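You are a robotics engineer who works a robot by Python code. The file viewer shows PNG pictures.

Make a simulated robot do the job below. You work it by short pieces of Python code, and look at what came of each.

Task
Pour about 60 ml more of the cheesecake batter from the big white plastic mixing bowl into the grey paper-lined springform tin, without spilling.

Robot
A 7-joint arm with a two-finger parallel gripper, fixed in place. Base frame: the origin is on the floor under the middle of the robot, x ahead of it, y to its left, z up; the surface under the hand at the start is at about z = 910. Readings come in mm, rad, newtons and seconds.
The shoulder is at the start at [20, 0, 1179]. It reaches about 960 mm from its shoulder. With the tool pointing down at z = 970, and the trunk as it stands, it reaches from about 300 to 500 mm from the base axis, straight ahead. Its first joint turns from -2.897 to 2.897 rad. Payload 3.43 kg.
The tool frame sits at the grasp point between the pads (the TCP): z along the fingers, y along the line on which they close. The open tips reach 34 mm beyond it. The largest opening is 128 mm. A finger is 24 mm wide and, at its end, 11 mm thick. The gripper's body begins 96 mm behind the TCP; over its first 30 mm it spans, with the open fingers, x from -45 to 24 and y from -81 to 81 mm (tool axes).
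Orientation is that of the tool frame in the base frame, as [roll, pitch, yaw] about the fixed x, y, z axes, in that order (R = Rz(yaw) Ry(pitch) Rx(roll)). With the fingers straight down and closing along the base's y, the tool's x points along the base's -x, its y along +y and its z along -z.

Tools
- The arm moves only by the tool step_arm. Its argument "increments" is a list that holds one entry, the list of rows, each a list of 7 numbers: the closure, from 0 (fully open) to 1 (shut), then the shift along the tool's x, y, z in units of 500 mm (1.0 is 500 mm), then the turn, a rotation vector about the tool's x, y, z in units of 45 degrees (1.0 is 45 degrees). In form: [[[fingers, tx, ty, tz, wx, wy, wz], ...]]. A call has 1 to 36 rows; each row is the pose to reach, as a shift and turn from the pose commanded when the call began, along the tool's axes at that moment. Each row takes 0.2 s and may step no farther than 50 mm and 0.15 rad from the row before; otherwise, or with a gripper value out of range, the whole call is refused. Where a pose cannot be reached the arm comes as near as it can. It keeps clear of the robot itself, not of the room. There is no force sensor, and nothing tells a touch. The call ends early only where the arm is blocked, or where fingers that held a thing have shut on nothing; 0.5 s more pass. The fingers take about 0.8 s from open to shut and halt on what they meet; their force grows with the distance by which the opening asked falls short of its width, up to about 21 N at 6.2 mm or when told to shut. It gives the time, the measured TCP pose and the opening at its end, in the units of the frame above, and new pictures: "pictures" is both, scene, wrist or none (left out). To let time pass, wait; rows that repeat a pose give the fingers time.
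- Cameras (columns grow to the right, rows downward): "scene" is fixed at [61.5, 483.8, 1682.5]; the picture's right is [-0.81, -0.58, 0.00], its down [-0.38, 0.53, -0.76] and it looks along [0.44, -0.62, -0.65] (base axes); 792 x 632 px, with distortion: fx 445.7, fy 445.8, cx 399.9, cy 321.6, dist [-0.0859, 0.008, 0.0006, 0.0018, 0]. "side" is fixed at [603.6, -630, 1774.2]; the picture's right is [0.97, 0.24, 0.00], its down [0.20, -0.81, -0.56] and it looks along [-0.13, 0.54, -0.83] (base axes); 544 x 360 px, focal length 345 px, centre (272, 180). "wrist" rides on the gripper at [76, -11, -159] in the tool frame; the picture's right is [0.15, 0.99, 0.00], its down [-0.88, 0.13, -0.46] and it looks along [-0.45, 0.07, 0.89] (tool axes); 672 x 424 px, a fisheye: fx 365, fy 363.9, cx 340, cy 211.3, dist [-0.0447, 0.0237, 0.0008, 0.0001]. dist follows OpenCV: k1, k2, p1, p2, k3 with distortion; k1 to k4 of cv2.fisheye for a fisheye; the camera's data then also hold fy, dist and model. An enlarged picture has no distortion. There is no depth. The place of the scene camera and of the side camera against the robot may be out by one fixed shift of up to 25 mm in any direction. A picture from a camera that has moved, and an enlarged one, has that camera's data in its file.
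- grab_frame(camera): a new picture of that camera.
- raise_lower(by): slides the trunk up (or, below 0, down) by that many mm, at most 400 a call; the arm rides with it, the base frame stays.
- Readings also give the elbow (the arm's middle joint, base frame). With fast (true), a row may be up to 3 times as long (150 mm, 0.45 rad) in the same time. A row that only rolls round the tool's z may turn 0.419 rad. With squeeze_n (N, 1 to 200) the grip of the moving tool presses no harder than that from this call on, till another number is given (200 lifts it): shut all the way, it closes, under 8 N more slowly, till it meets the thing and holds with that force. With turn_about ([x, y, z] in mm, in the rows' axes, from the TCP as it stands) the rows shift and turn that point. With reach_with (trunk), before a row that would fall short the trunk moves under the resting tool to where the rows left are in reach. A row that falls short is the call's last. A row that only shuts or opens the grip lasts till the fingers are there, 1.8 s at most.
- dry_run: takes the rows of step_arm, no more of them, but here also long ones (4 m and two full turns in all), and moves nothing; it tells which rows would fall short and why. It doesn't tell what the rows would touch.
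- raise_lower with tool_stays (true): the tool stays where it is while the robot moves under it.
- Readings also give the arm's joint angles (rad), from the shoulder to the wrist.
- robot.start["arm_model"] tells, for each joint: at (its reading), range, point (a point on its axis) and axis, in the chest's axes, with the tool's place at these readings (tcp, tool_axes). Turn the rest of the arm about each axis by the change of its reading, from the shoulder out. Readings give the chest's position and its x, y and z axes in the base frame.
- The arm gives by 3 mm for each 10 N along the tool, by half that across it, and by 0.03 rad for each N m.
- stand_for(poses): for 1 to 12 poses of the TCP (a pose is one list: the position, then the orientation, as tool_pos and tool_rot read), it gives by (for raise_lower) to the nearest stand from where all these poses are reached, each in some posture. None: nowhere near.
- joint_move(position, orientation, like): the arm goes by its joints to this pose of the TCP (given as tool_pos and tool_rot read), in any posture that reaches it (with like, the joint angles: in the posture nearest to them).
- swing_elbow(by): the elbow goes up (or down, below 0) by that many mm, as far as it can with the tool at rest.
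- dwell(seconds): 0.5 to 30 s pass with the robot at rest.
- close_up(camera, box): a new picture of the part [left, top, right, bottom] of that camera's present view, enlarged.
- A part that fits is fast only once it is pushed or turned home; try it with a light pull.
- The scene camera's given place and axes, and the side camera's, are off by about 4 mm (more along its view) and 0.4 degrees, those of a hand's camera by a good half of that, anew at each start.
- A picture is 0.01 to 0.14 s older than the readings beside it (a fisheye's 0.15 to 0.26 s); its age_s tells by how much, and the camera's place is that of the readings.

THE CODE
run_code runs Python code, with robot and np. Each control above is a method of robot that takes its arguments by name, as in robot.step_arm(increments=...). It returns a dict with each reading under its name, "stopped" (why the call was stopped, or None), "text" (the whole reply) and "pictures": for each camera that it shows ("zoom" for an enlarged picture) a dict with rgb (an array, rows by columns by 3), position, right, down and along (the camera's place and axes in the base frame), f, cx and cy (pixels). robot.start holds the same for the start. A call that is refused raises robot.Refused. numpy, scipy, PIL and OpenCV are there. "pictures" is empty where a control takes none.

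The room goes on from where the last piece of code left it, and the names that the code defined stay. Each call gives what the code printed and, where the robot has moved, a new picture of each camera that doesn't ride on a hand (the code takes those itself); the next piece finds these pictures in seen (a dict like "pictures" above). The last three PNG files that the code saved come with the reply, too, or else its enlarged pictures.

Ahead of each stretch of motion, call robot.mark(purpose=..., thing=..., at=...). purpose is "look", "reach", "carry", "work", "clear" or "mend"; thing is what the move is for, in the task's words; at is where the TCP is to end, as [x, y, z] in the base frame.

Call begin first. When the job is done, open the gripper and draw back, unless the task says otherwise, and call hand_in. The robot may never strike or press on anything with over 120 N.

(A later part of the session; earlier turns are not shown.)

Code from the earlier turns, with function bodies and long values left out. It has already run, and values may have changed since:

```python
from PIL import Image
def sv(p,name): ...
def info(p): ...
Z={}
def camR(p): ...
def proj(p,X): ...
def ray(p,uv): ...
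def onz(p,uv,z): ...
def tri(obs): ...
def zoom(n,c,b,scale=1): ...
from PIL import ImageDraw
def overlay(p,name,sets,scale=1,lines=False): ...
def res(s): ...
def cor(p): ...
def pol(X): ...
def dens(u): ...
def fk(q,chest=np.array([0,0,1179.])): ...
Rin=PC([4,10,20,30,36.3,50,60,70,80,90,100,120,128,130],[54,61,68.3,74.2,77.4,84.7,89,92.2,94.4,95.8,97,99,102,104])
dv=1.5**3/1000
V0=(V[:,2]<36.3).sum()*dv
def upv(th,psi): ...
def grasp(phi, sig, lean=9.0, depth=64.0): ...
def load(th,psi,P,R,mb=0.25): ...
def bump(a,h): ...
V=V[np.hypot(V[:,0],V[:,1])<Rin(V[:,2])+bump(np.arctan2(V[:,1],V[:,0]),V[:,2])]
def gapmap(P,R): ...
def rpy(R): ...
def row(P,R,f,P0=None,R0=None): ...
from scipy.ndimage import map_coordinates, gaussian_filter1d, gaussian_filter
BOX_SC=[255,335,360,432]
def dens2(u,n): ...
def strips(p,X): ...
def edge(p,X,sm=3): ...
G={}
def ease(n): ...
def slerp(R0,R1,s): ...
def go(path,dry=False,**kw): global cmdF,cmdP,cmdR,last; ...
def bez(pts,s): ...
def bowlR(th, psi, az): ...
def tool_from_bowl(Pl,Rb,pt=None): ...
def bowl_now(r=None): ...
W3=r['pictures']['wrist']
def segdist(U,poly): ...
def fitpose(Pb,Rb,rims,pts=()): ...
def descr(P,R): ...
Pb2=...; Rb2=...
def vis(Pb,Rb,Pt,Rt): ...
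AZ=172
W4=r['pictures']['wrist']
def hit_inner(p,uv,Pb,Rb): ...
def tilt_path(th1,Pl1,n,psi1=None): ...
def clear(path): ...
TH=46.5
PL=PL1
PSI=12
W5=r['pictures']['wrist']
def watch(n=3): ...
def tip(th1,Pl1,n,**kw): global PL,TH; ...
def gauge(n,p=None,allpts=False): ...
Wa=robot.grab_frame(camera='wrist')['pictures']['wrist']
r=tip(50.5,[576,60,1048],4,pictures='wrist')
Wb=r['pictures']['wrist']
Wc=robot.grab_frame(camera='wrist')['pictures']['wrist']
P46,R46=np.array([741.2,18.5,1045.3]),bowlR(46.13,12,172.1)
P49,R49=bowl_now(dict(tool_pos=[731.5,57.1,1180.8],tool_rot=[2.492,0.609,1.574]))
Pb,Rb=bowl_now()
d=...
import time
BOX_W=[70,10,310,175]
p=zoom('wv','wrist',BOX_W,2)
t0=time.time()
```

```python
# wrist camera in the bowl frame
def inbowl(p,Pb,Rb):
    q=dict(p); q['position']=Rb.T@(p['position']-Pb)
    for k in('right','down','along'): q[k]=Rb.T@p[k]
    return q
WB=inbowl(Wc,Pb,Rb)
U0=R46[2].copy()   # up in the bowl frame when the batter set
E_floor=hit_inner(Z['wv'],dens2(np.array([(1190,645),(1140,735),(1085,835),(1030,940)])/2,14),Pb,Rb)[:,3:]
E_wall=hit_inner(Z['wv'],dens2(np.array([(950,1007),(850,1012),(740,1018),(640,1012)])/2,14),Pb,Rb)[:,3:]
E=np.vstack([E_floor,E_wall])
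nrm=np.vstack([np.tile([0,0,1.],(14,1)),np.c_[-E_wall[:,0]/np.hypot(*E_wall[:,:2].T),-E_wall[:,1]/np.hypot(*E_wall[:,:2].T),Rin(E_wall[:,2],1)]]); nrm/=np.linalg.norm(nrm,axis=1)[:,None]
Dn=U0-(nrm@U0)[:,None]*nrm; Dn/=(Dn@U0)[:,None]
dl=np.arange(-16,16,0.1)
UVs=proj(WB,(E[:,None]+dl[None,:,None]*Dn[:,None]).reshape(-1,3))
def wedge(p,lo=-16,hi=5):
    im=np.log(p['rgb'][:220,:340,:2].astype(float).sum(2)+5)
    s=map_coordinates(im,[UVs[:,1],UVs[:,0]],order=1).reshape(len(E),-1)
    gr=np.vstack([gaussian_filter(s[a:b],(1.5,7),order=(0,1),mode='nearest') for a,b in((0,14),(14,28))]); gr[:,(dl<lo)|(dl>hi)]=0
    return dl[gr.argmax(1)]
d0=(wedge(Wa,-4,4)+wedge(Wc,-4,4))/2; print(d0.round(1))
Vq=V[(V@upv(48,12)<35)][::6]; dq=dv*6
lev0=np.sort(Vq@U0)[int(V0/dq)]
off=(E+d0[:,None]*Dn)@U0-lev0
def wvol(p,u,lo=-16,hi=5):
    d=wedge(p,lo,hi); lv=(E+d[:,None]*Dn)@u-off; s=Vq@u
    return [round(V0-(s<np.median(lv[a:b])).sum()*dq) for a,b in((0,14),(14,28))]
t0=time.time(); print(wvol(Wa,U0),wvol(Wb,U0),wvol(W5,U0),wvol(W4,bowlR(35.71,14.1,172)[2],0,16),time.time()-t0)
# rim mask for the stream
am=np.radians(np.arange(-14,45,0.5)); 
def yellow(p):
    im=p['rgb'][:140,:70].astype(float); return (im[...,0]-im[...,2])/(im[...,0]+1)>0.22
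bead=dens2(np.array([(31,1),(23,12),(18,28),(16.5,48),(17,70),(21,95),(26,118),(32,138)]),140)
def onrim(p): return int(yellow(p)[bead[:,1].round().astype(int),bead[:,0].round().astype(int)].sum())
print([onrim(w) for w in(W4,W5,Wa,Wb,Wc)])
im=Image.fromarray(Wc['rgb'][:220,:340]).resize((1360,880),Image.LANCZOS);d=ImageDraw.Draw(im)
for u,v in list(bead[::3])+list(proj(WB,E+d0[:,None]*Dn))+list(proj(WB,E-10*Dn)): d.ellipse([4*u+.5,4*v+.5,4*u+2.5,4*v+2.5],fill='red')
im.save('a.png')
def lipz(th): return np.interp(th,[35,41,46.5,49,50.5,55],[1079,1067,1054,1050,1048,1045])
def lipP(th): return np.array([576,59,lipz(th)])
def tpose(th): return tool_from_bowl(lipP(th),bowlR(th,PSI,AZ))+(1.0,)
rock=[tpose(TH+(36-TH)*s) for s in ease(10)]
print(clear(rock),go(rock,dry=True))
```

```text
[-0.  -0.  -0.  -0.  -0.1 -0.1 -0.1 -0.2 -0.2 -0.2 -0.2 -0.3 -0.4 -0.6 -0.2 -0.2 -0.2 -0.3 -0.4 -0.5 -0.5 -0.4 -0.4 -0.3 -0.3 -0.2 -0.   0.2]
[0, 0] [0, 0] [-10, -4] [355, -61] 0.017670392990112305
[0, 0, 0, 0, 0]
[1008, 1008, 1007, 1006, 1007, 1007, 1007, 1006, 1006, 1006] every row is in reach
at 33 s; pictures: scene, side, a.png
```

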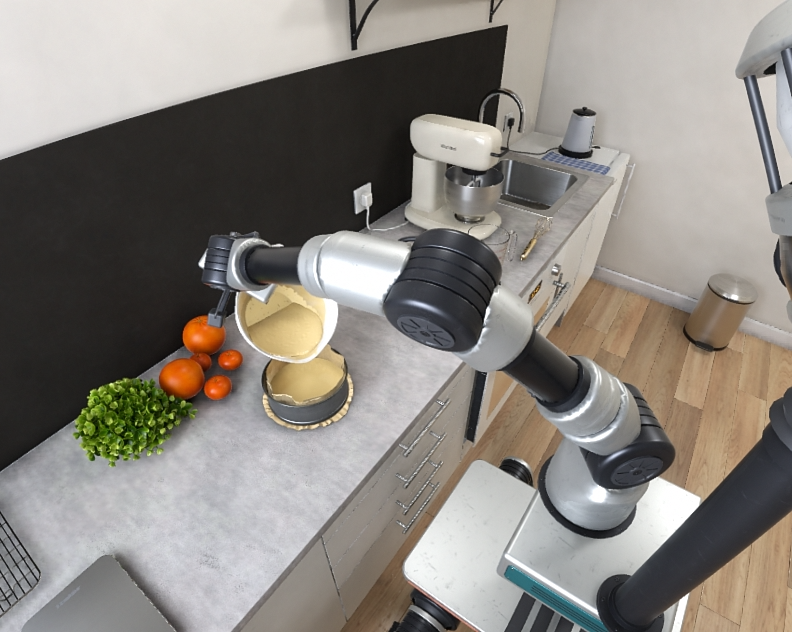

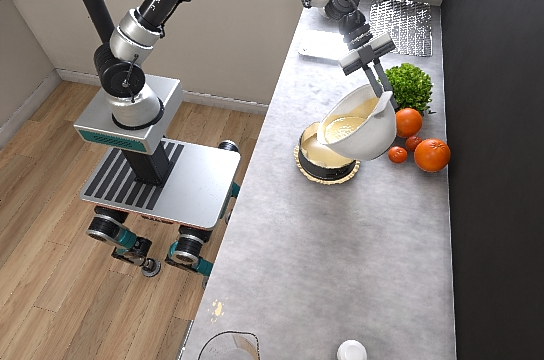

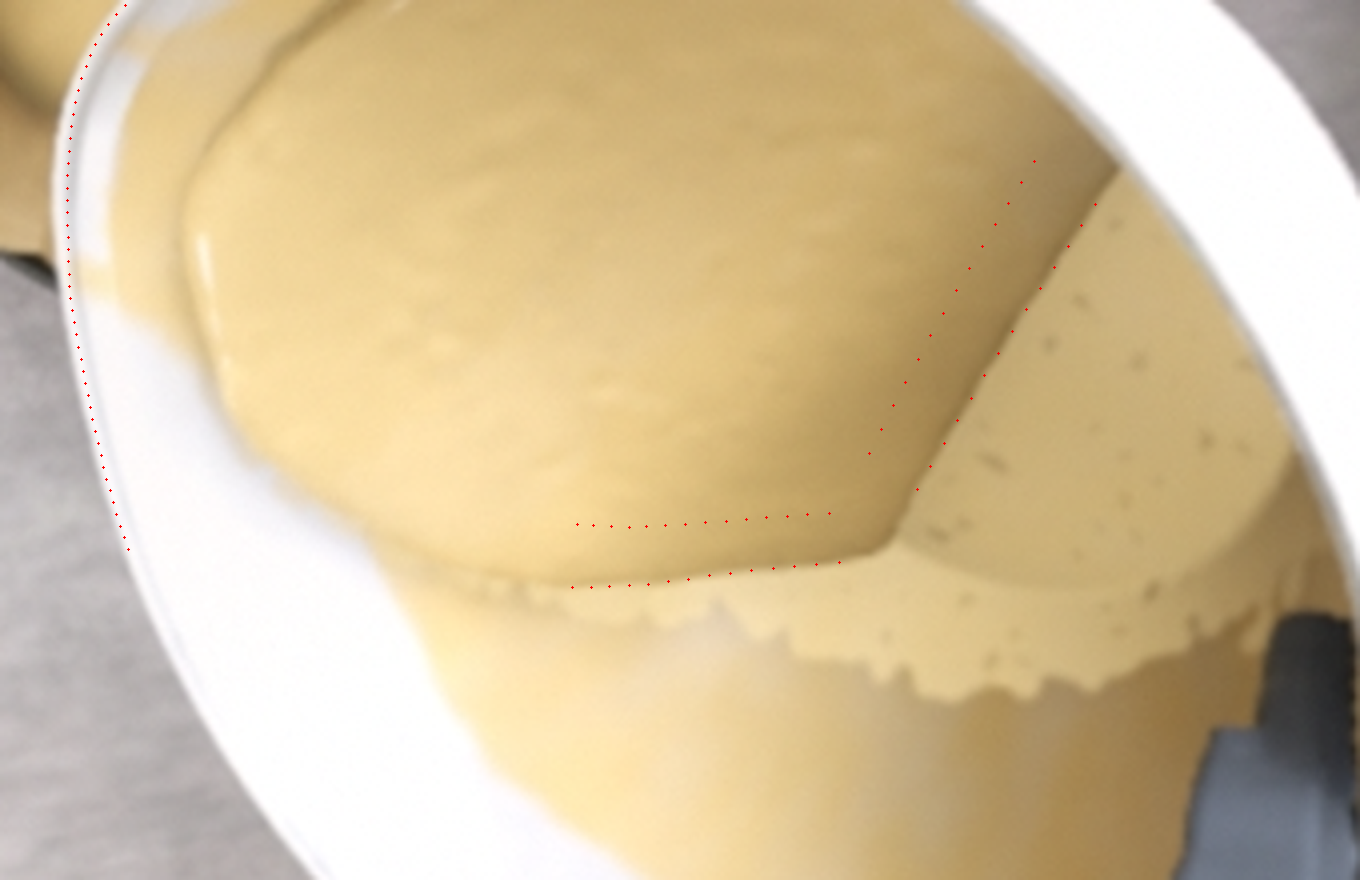

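```python
LOG=[]
def sample(r,w=None,tin=True):
    if w is None: w=robot.grab_frame(camera='wrist')['pictures']['wrist']
    Pb_,Rb_=bowl_now(r); u=Rb_[2]
    e=dict(t=r['t'],th=round(float(np.degrees(np.arccos(u[2]))),2),cmd=TH,w=w,wv=wvol(w,u),rim=onrim(w),g=(0,0),sc=None)
    if tin: e['g']=gauge('sc'); e['sc']=G['sc']['last']
    e['est']=max(np.mean(e['wv']),e['g'][0]*24 if e['g'][1]>0.5 else -99)
    LOG.append(e); print({k:v for k,v in e.items() if k not in('w','sc')}); return e
def to(th,n,**kw):
    global TH,PL
    r=go([tpose(TH+(th-TH)*s) for s in ease(n)],**kw); TH=th; PL=lipP(th); return r
def cut():
    global TH,PL
    r=go([tpose(TH+(39-TH)*s) for s in(0.25,0.55,0.78,0.92,1)]); TH=39;PL=lipP(TH); print('CUT'); return r
path=[tpose(TH+(35.5-TH)*s) for s in ease(9)]+[tpose(35.5+(48-35.5)*s) for s in ease(11)]
r=go(path,pictures='wrist'); TH=48.;PL=lipP(TH)
e=sample(r,r['pictures']['wrist'],False)
while e['rim']<6 and TH<54 and e['est']>-45:
    r=to(TH+0.75,2,pictures='wrist'); e=sample(r,r['pictures']['wrist'],False)
done=False
if e['rim']>=6:
    ts=e['t']
    while True:
        r=robot.dwell(seconds=0.5); e=sample(r)
        k=LOG[max(0,len(LOG)-3)]; rate=max(0,(e['est']-k['est'])/(e['t']-k['t']))
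        if e['est']+rate*1.2>=55: cut(); done=True; break
        if e['t']-ts>2.5 and e['est']+rate*6<50: break
        if e['t']-ts>25: break
L=[e for e in LOG if e['sc'] is not None]
if L: Image.fromarray(np.hstack([L[0]['sc']['rgb'],L[-1]['sc']['rgb']])).save('a.png',compress_level=1)
Image.fromarray(np.hstack([e['w']['rgb'][:200,:300] for e in LOG[-6:]])).save('b.png',compress_level=1)
```

```text
t 37.1 stop None pos [735.3, 56.3, 1180.6] err [ 1.4 -1.7 -0.1] [0.04 0.15 0.02] gap 7.0
{'t': 37.1, 'th': 47.85, 'cmd': 48.0, 'wv': [-29, -23], 'rim': 0, 'g': (0, 0), 'est': np.float64(-26.0)}
t 38.6 stop None pos [733.4, 57.7, 1180.5] err [ 1.2 -0.6 -1. ] [ 0.09  0.14 -0.09] gap 7.0
{'t': 38.6, 'th': 48.6, 'cmd': 48.75, 'wv': [-11, 1], 'rim': 0, 'g': (0, 0), 'est': np.float64(-5.0)}
t 40.0 stop None pos [729.7, 58.8, 1182.5] err [-0.8  0.3  0. ] [ 0.02  0.03 -0.13] gap 7.0
{'t': 40.0, 'th': 49.46, 'cmd': 49.5, 'wv': [-24, -8], 'rim': 0, 'g': (0, 0), 'est': np.float64(-16.0)}
t 41.3 stop None pos [728.3, 60.1, 1182.4] err [-0.5  1.3 -1.1] [-0.05  0.22 -0.19] gap 7.0
{'t': 41.3, 'th': 50.04, 'cmd': 50.25, 'wv': [-25, 1], 'rim': 0, 'g': (0, 0), 'est': np.float64(-12.0)}
t 42.6 stop None pos [726.3, 58.7, 1184.6] err [-0.7 -0.3 -0.2] [ 0.1   0.16 -0.03] gap 7.0
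{'t': 42.6, 'th': 50.83, 'cmd': 51.0, 'wv': [-16, -1], 'rim': 3, 'g': (0, 0), 'est': np.float64(-8.5)}
t 43.9 stop None pos [724.8, 58.7, 1184.7] err [-0.4 -0.6 -1.5] [-0.17 -0.21  0.02] gap 7.0
{'t': 43.9, 'th': 51.98, 'cmd': 51.75, 'wv': [-12, 8], 'rim': 35, 'g': (0, 0), 'est': np.float64(-2.0)}
{'t': 44.9, 'th': 51.66, 'cmd': 51.75, 'wv': [110, 165], 'rim': 0, 'g': (4.16, 0.19), 'est': np.float64(137.5)}
t 47.7 stop None pos [751.8, 55.1, 1172.4] err [-0.2 -0.4 -1.6] [-0.22 -0.04 -0.24] gap 7.0
CUT
at 48 s; pictures: scene, side, a.png, b.png
```

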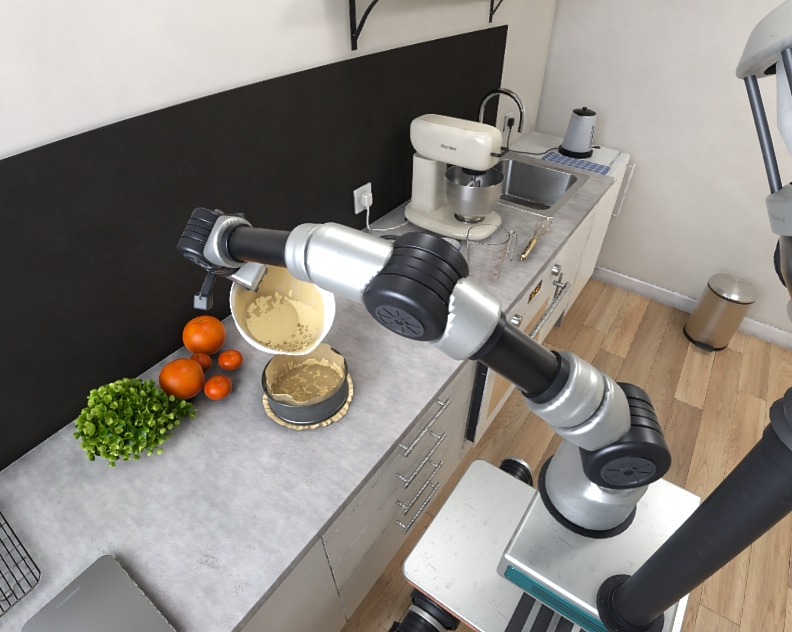

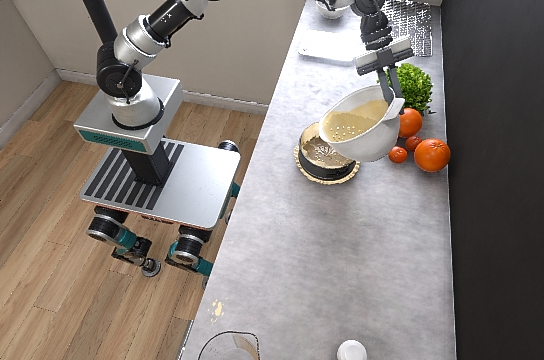

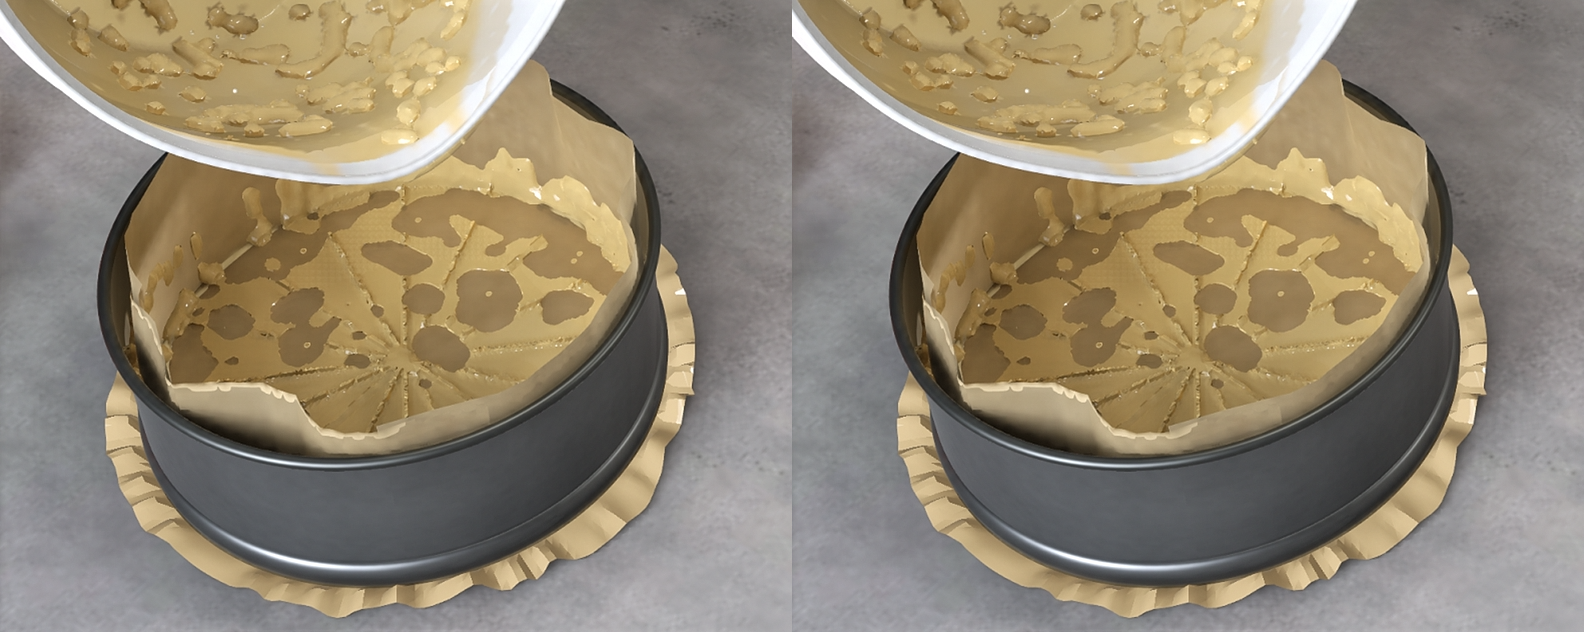

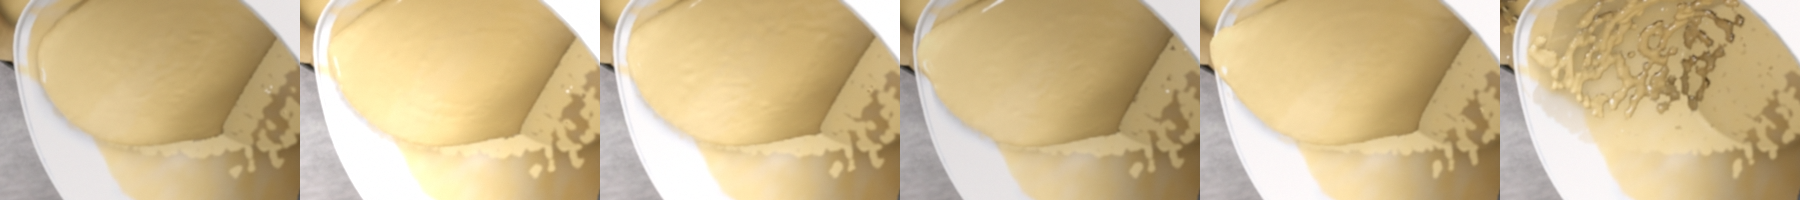

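```python
p=zoom('a','scene',[215,255,375,440],2)
p=zoom('b','side',[280,80,420,200],2)
w=robot.grab_frame(camera='wrist')['pictures']['wrist']; overlay(w,'c.png',[],2)
```

```text
at 54 s; pictures: a.png, b.png, c.png
```

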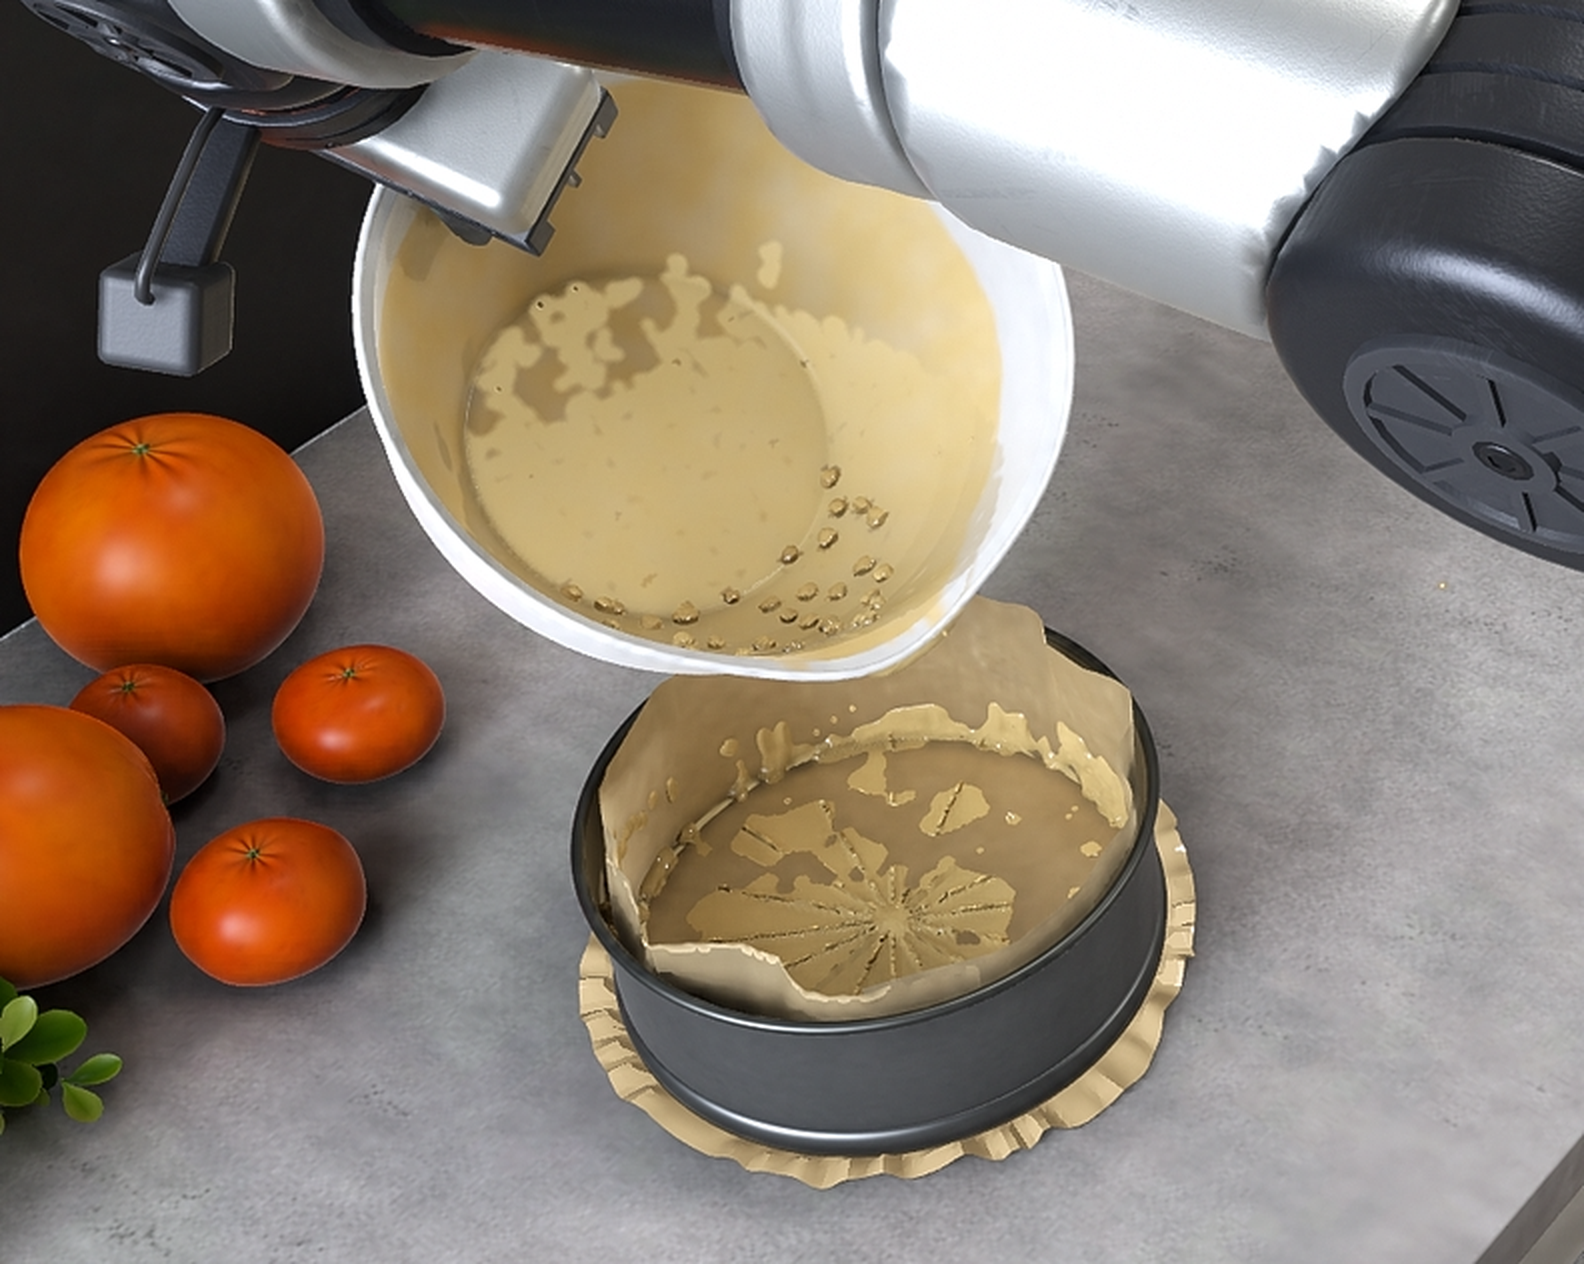

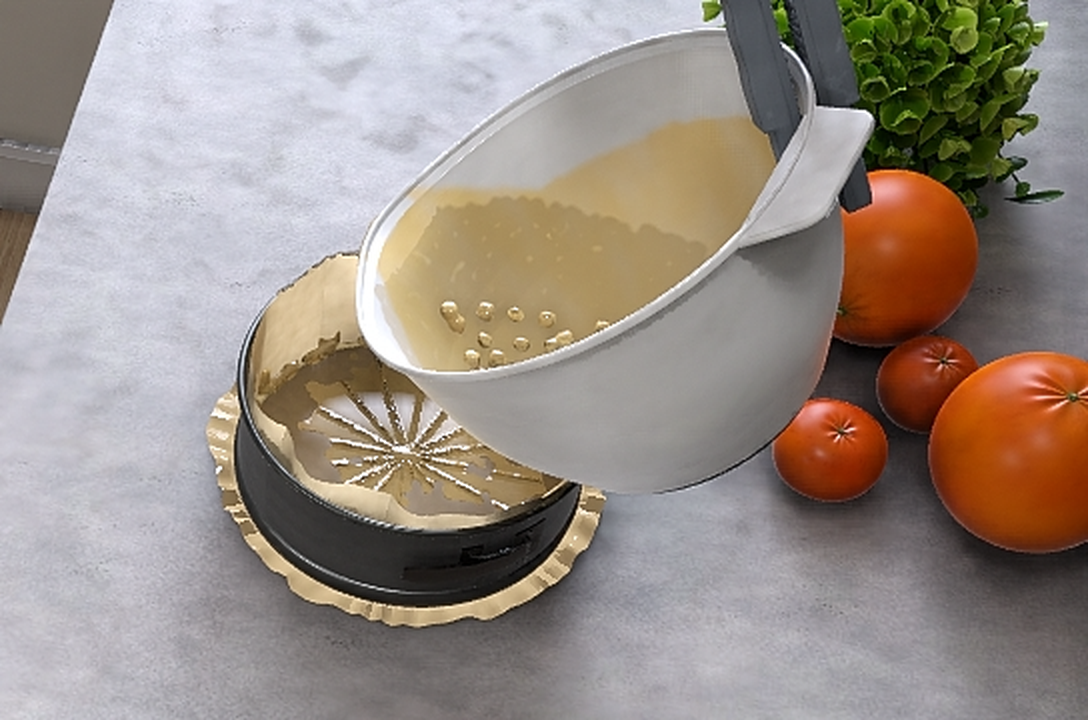

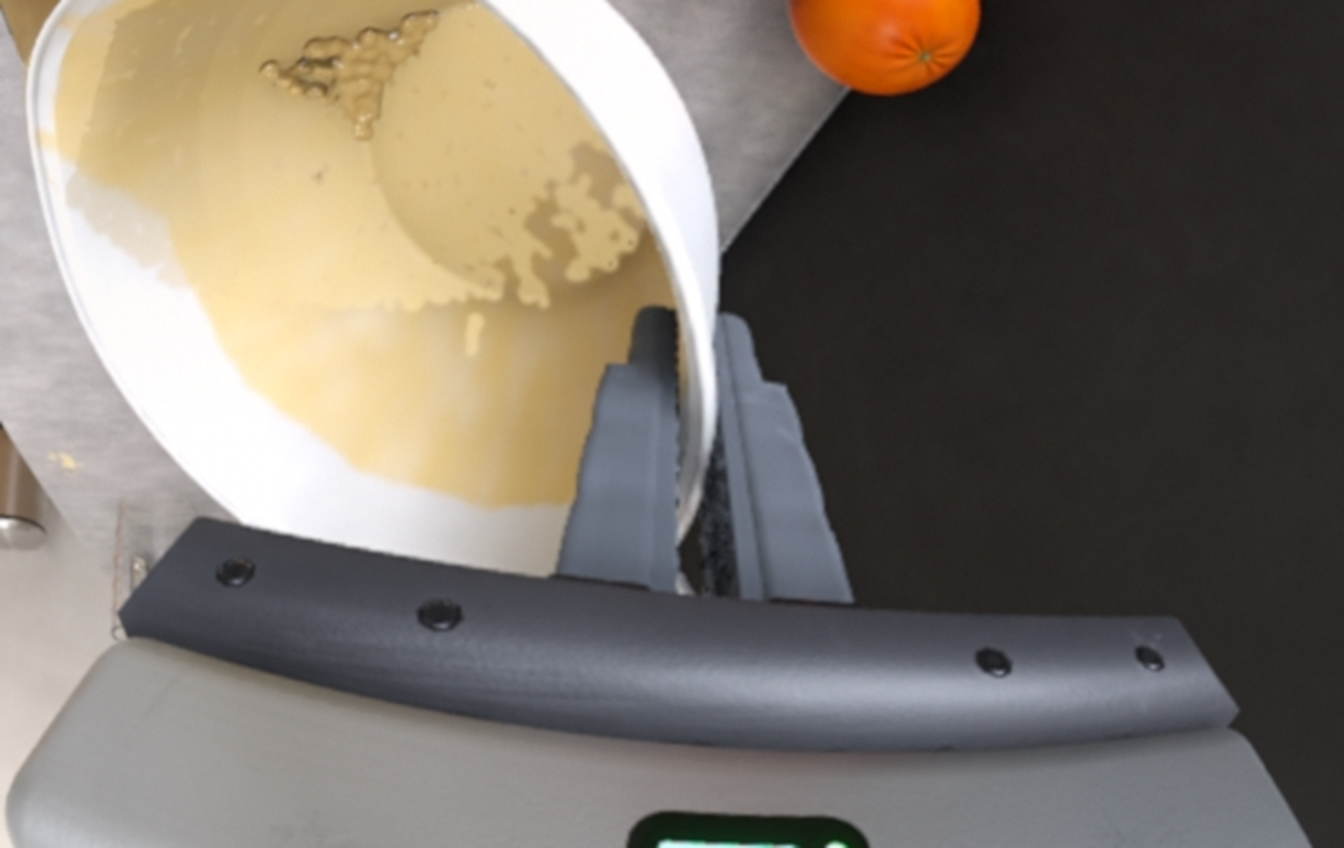

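```python
ims=[];ims2=[]
BOX_C=[110,0,250,90]
for i in range(3):
    r=robot.dwell(seconds=2); print(r['t'],r['finger_gap'],r['tool_pos'],r['tool_rot'])
    ims.append(robot.close_up(camera='wrist',box=BOX_C)['pictures']['zoom']['rgb'])
    ims2.append(robot.close_up(camera='scene',box=BOX_SC)['pictures']['zoom']['rgb'])
Image.fromarray(np.hstack(ims)).save('a.png');Image.fromarray(np.hstack([ims2[0],ims2[-1]])).save('b.png')
Image.fromarray(np.hstack([e['w']['rgb'][:200,:300] for e in LOG[-2:]])).resize((1800,600),Image.LANCZOS).save('c.png')
```

```text
60.3 7.0 [751.6, 55.6, 1172.8] [2.698, 0.577, 1.683]
63.8 7.0 [751.6, 55.6, 1172.8] [2.698, 0.577, 1.683]
67.3 7.0 [751.6, 55.6, 1172.8] [2.698, 0.577, 1.683]
at 69 s; pictures: scene, side, b.png, c.png
```

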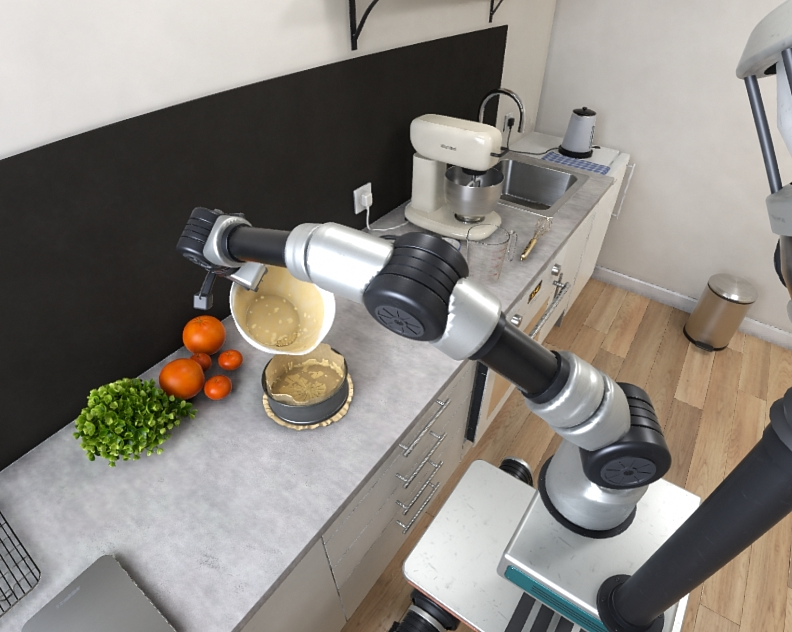

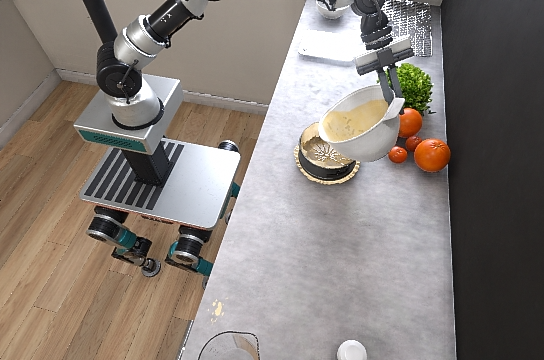

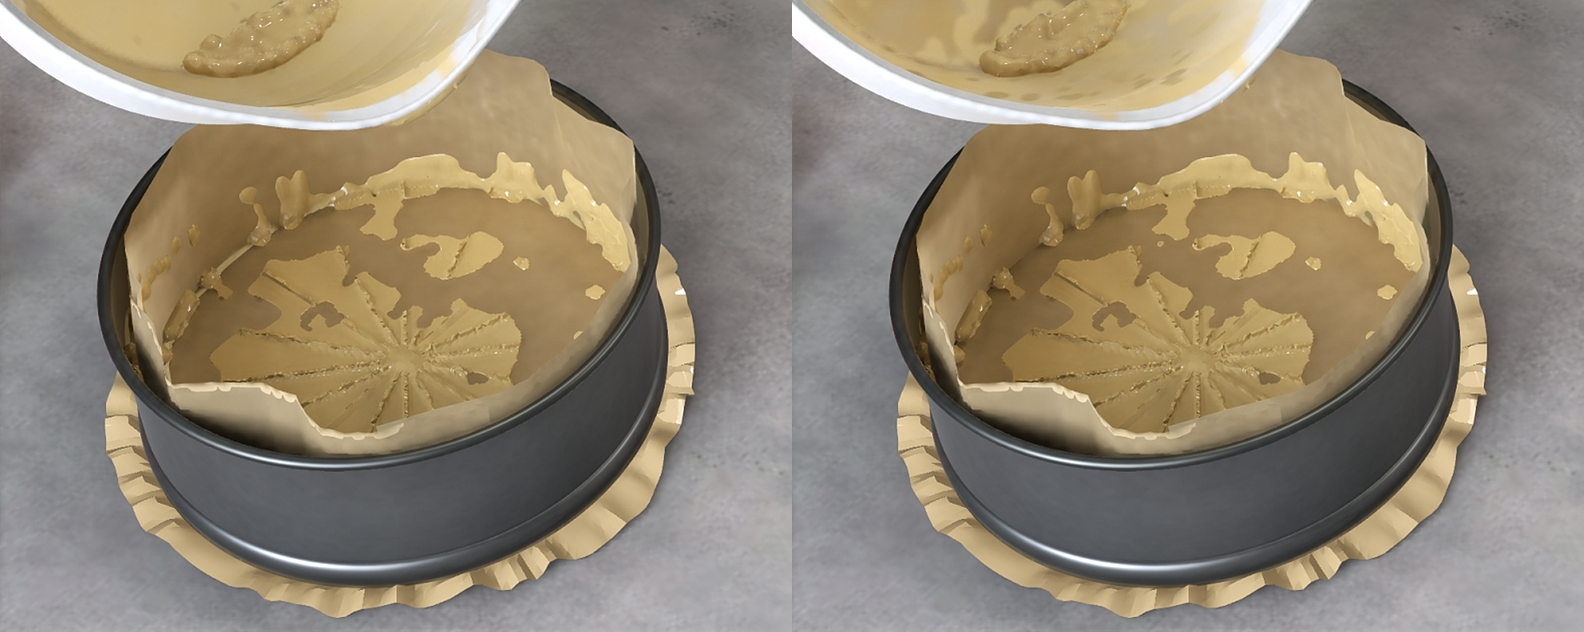

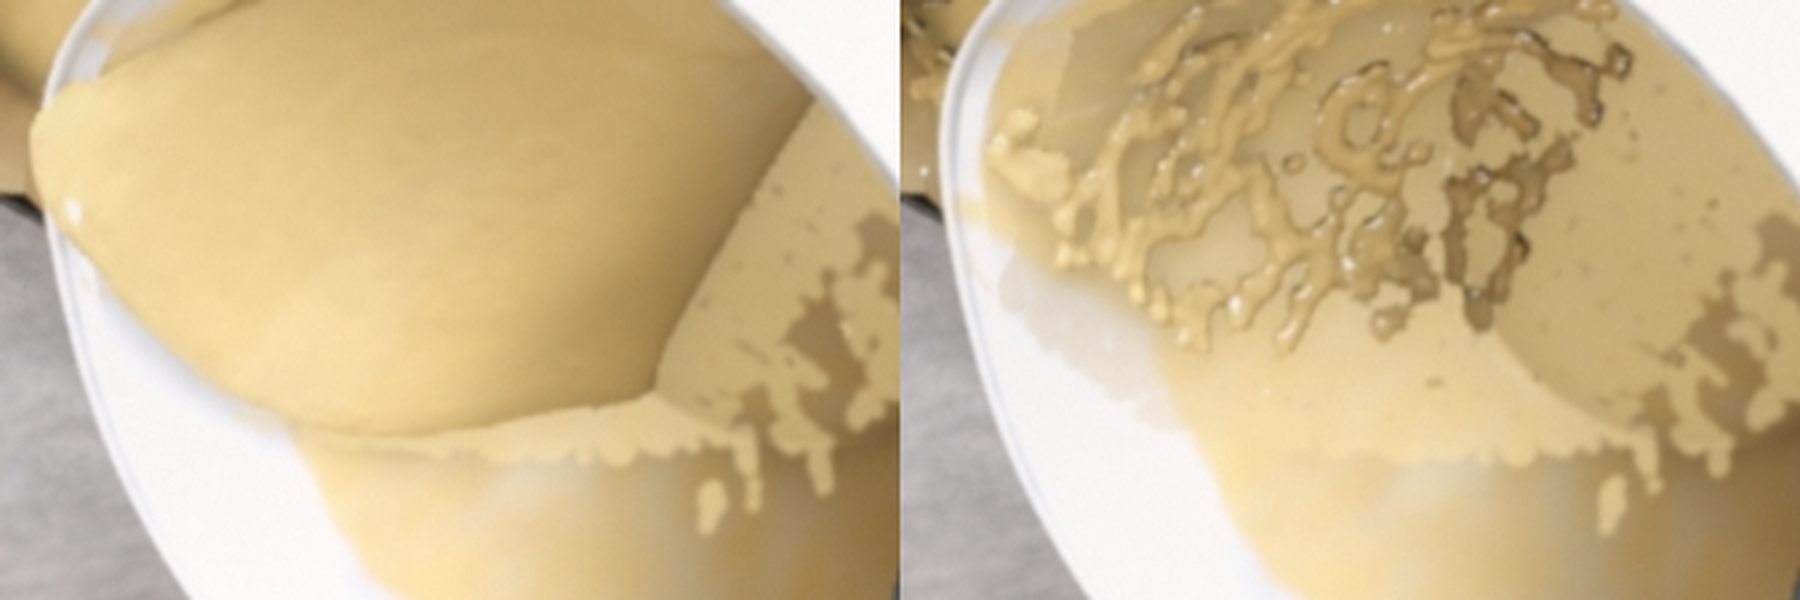

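View /workdir/runs/start0/a.png

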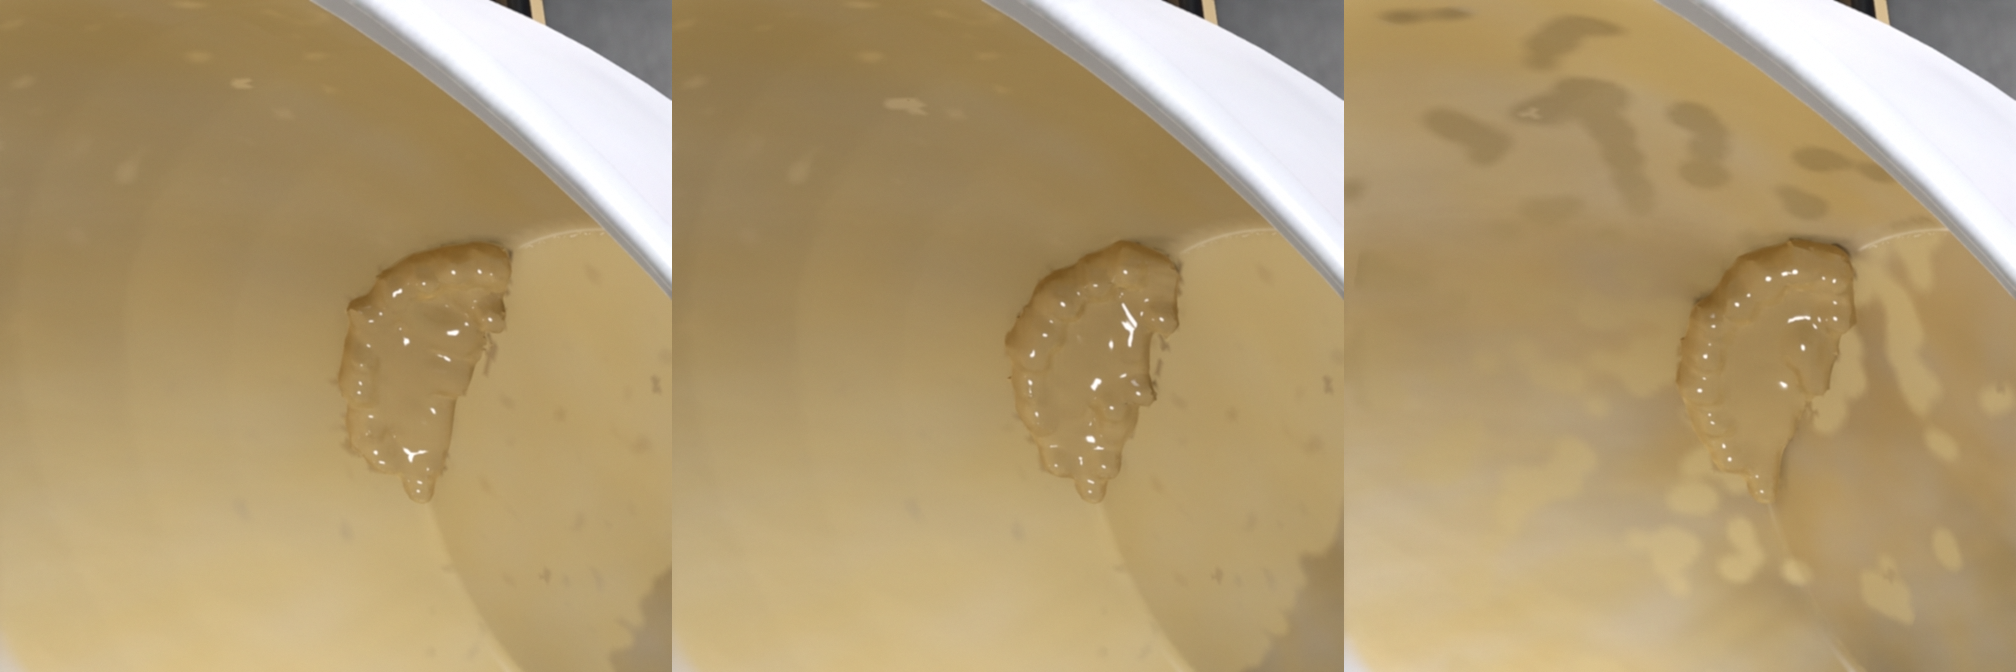

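```python
BOX_B=[255,305,325,360]
p=zoom('a1','scene',BOX_B,1)
p=zoom('w1','wrist',BOX_C,1)
p=zoom('t1','scene',BOX_SC,1)
```

```text
at 74 s; pictures: a1.png, w1.png, t1.png
```

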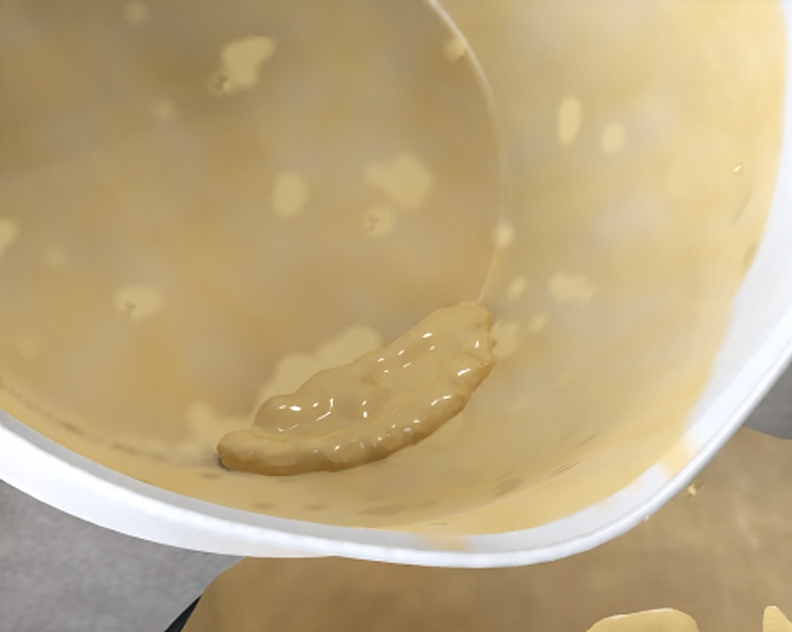

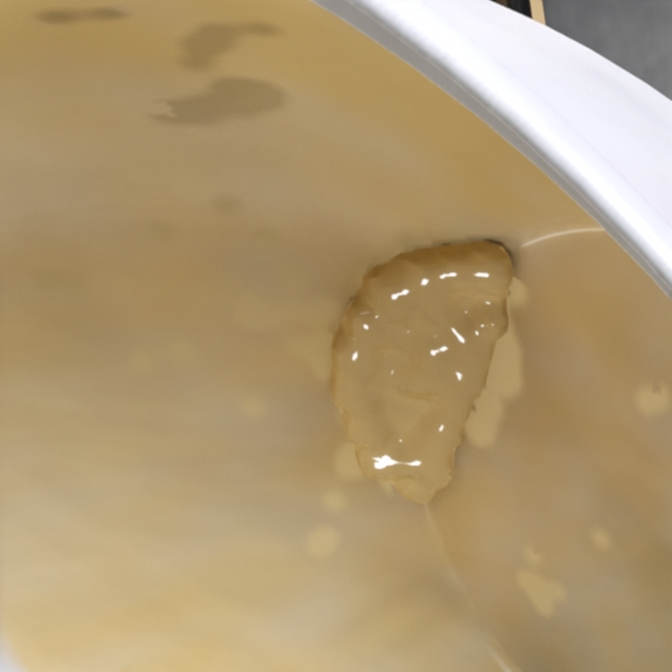

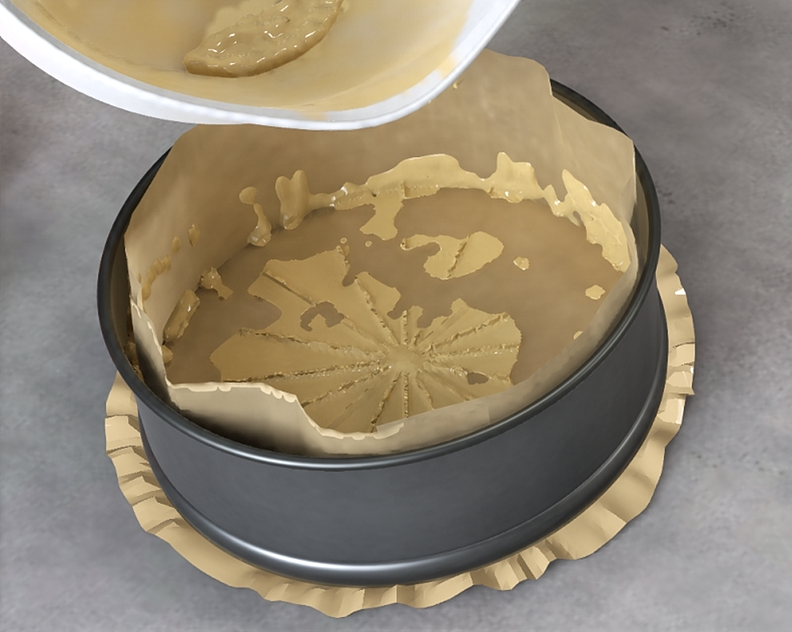

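```python
ims=[];ims2=[]
for i in range(2):
    t0=time.time(); r=robot.dwell(seconds=10); print(r['t'],time.time()-t0,r['tool_pos'],r['tool_rot'])
    ims.append(robot.close_up(camera='wrist',box=BOX_C)['pictures']['zoom']['rgb'])
    ims2.append(robot.close_up(camera='scene',box=BOX_SC)['pictures']['zoom']['rgb'])
Image.fromarray(np.hstack(ims)).save('a.png',compress_level=1);Image.fromarray(np.hstack(ims2)).save('b.png',compress_level=1)
```

```text
88.3 129.28088235855103 [751.6, 55.6, 1172.8] [2.698, 0.577, 1.683]
99.8 95.37159967422485 [751.6, 55.6, 1172.8] [2.698, 0.577, 1.683]
at 101 s; pictures: scene, side, a.png, b.png
```

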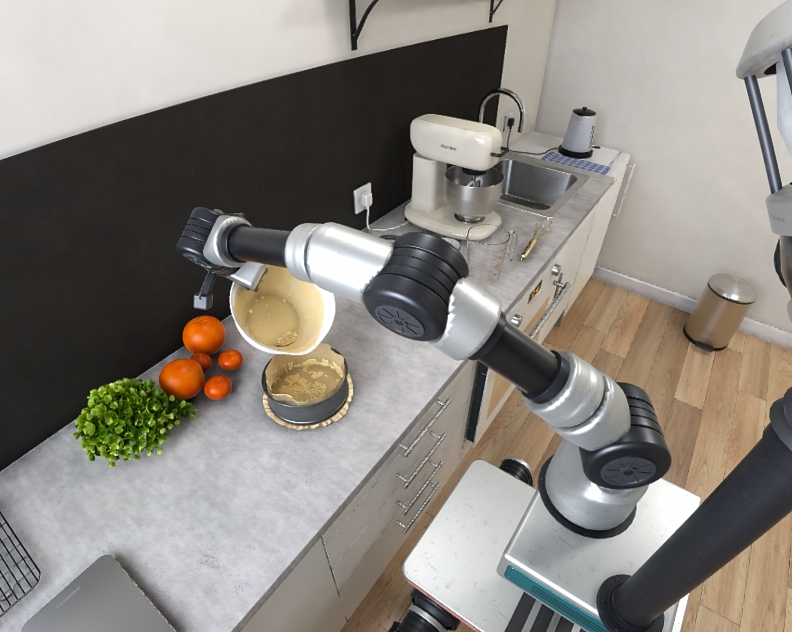

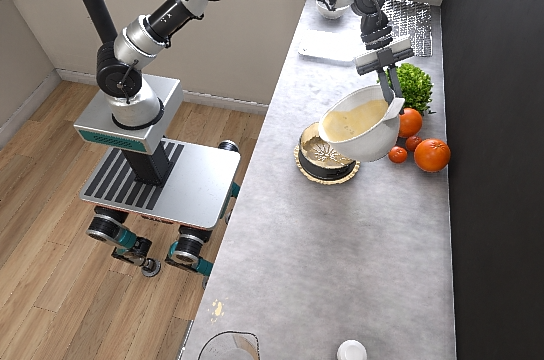

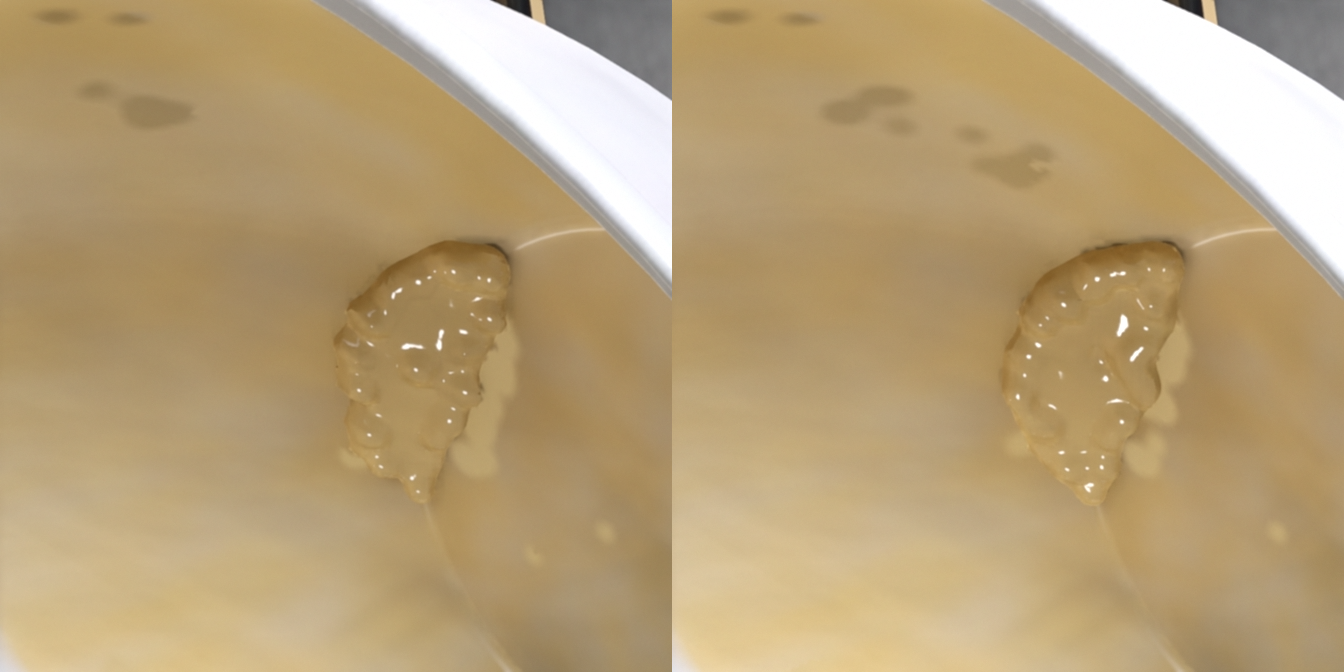

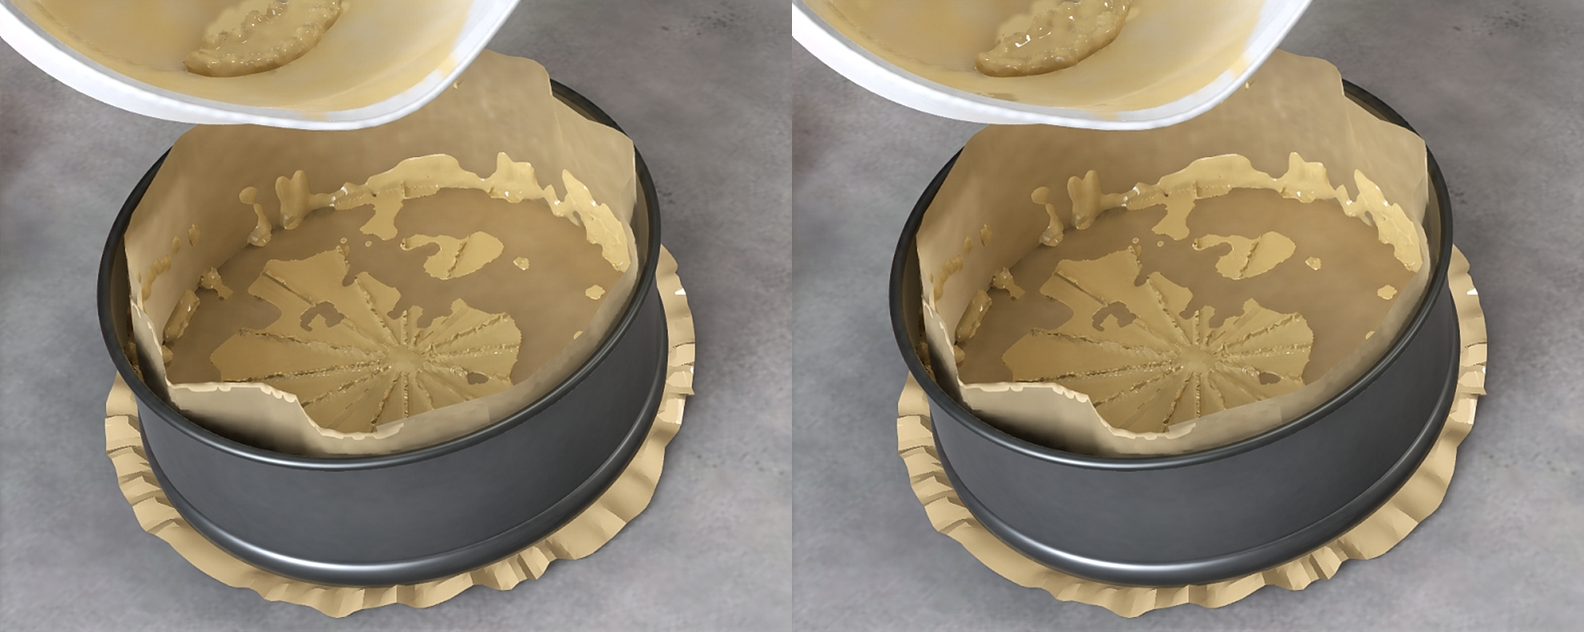

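```python
d=np.abs(ims2[0].astype(float)-ims2[1]).mean(2); Image.fromarray(np.clip(d*8,0,255).astype(np.uint8)).save('a.png',compress_level=1)
p=zoom('scale_sd','side',[290,20,365,75],2)
p=zoom('scale_sc','scene',[0,520,200,632],1)
print(onz(cor(seen['side']),[(299,57),(352,66),(357,38),(307,31)],930))
```

```text
[[430.46988902 503.87753083 930.        ]
 [639.18318994 498.68468192 930.        ]
 [638.95558567 683.56551815 930.        ]
 [429.06194576 682.61398027 930.        ]]
at 106 s; pictures: a.png, scale_sd.png, scale_sc.png
```

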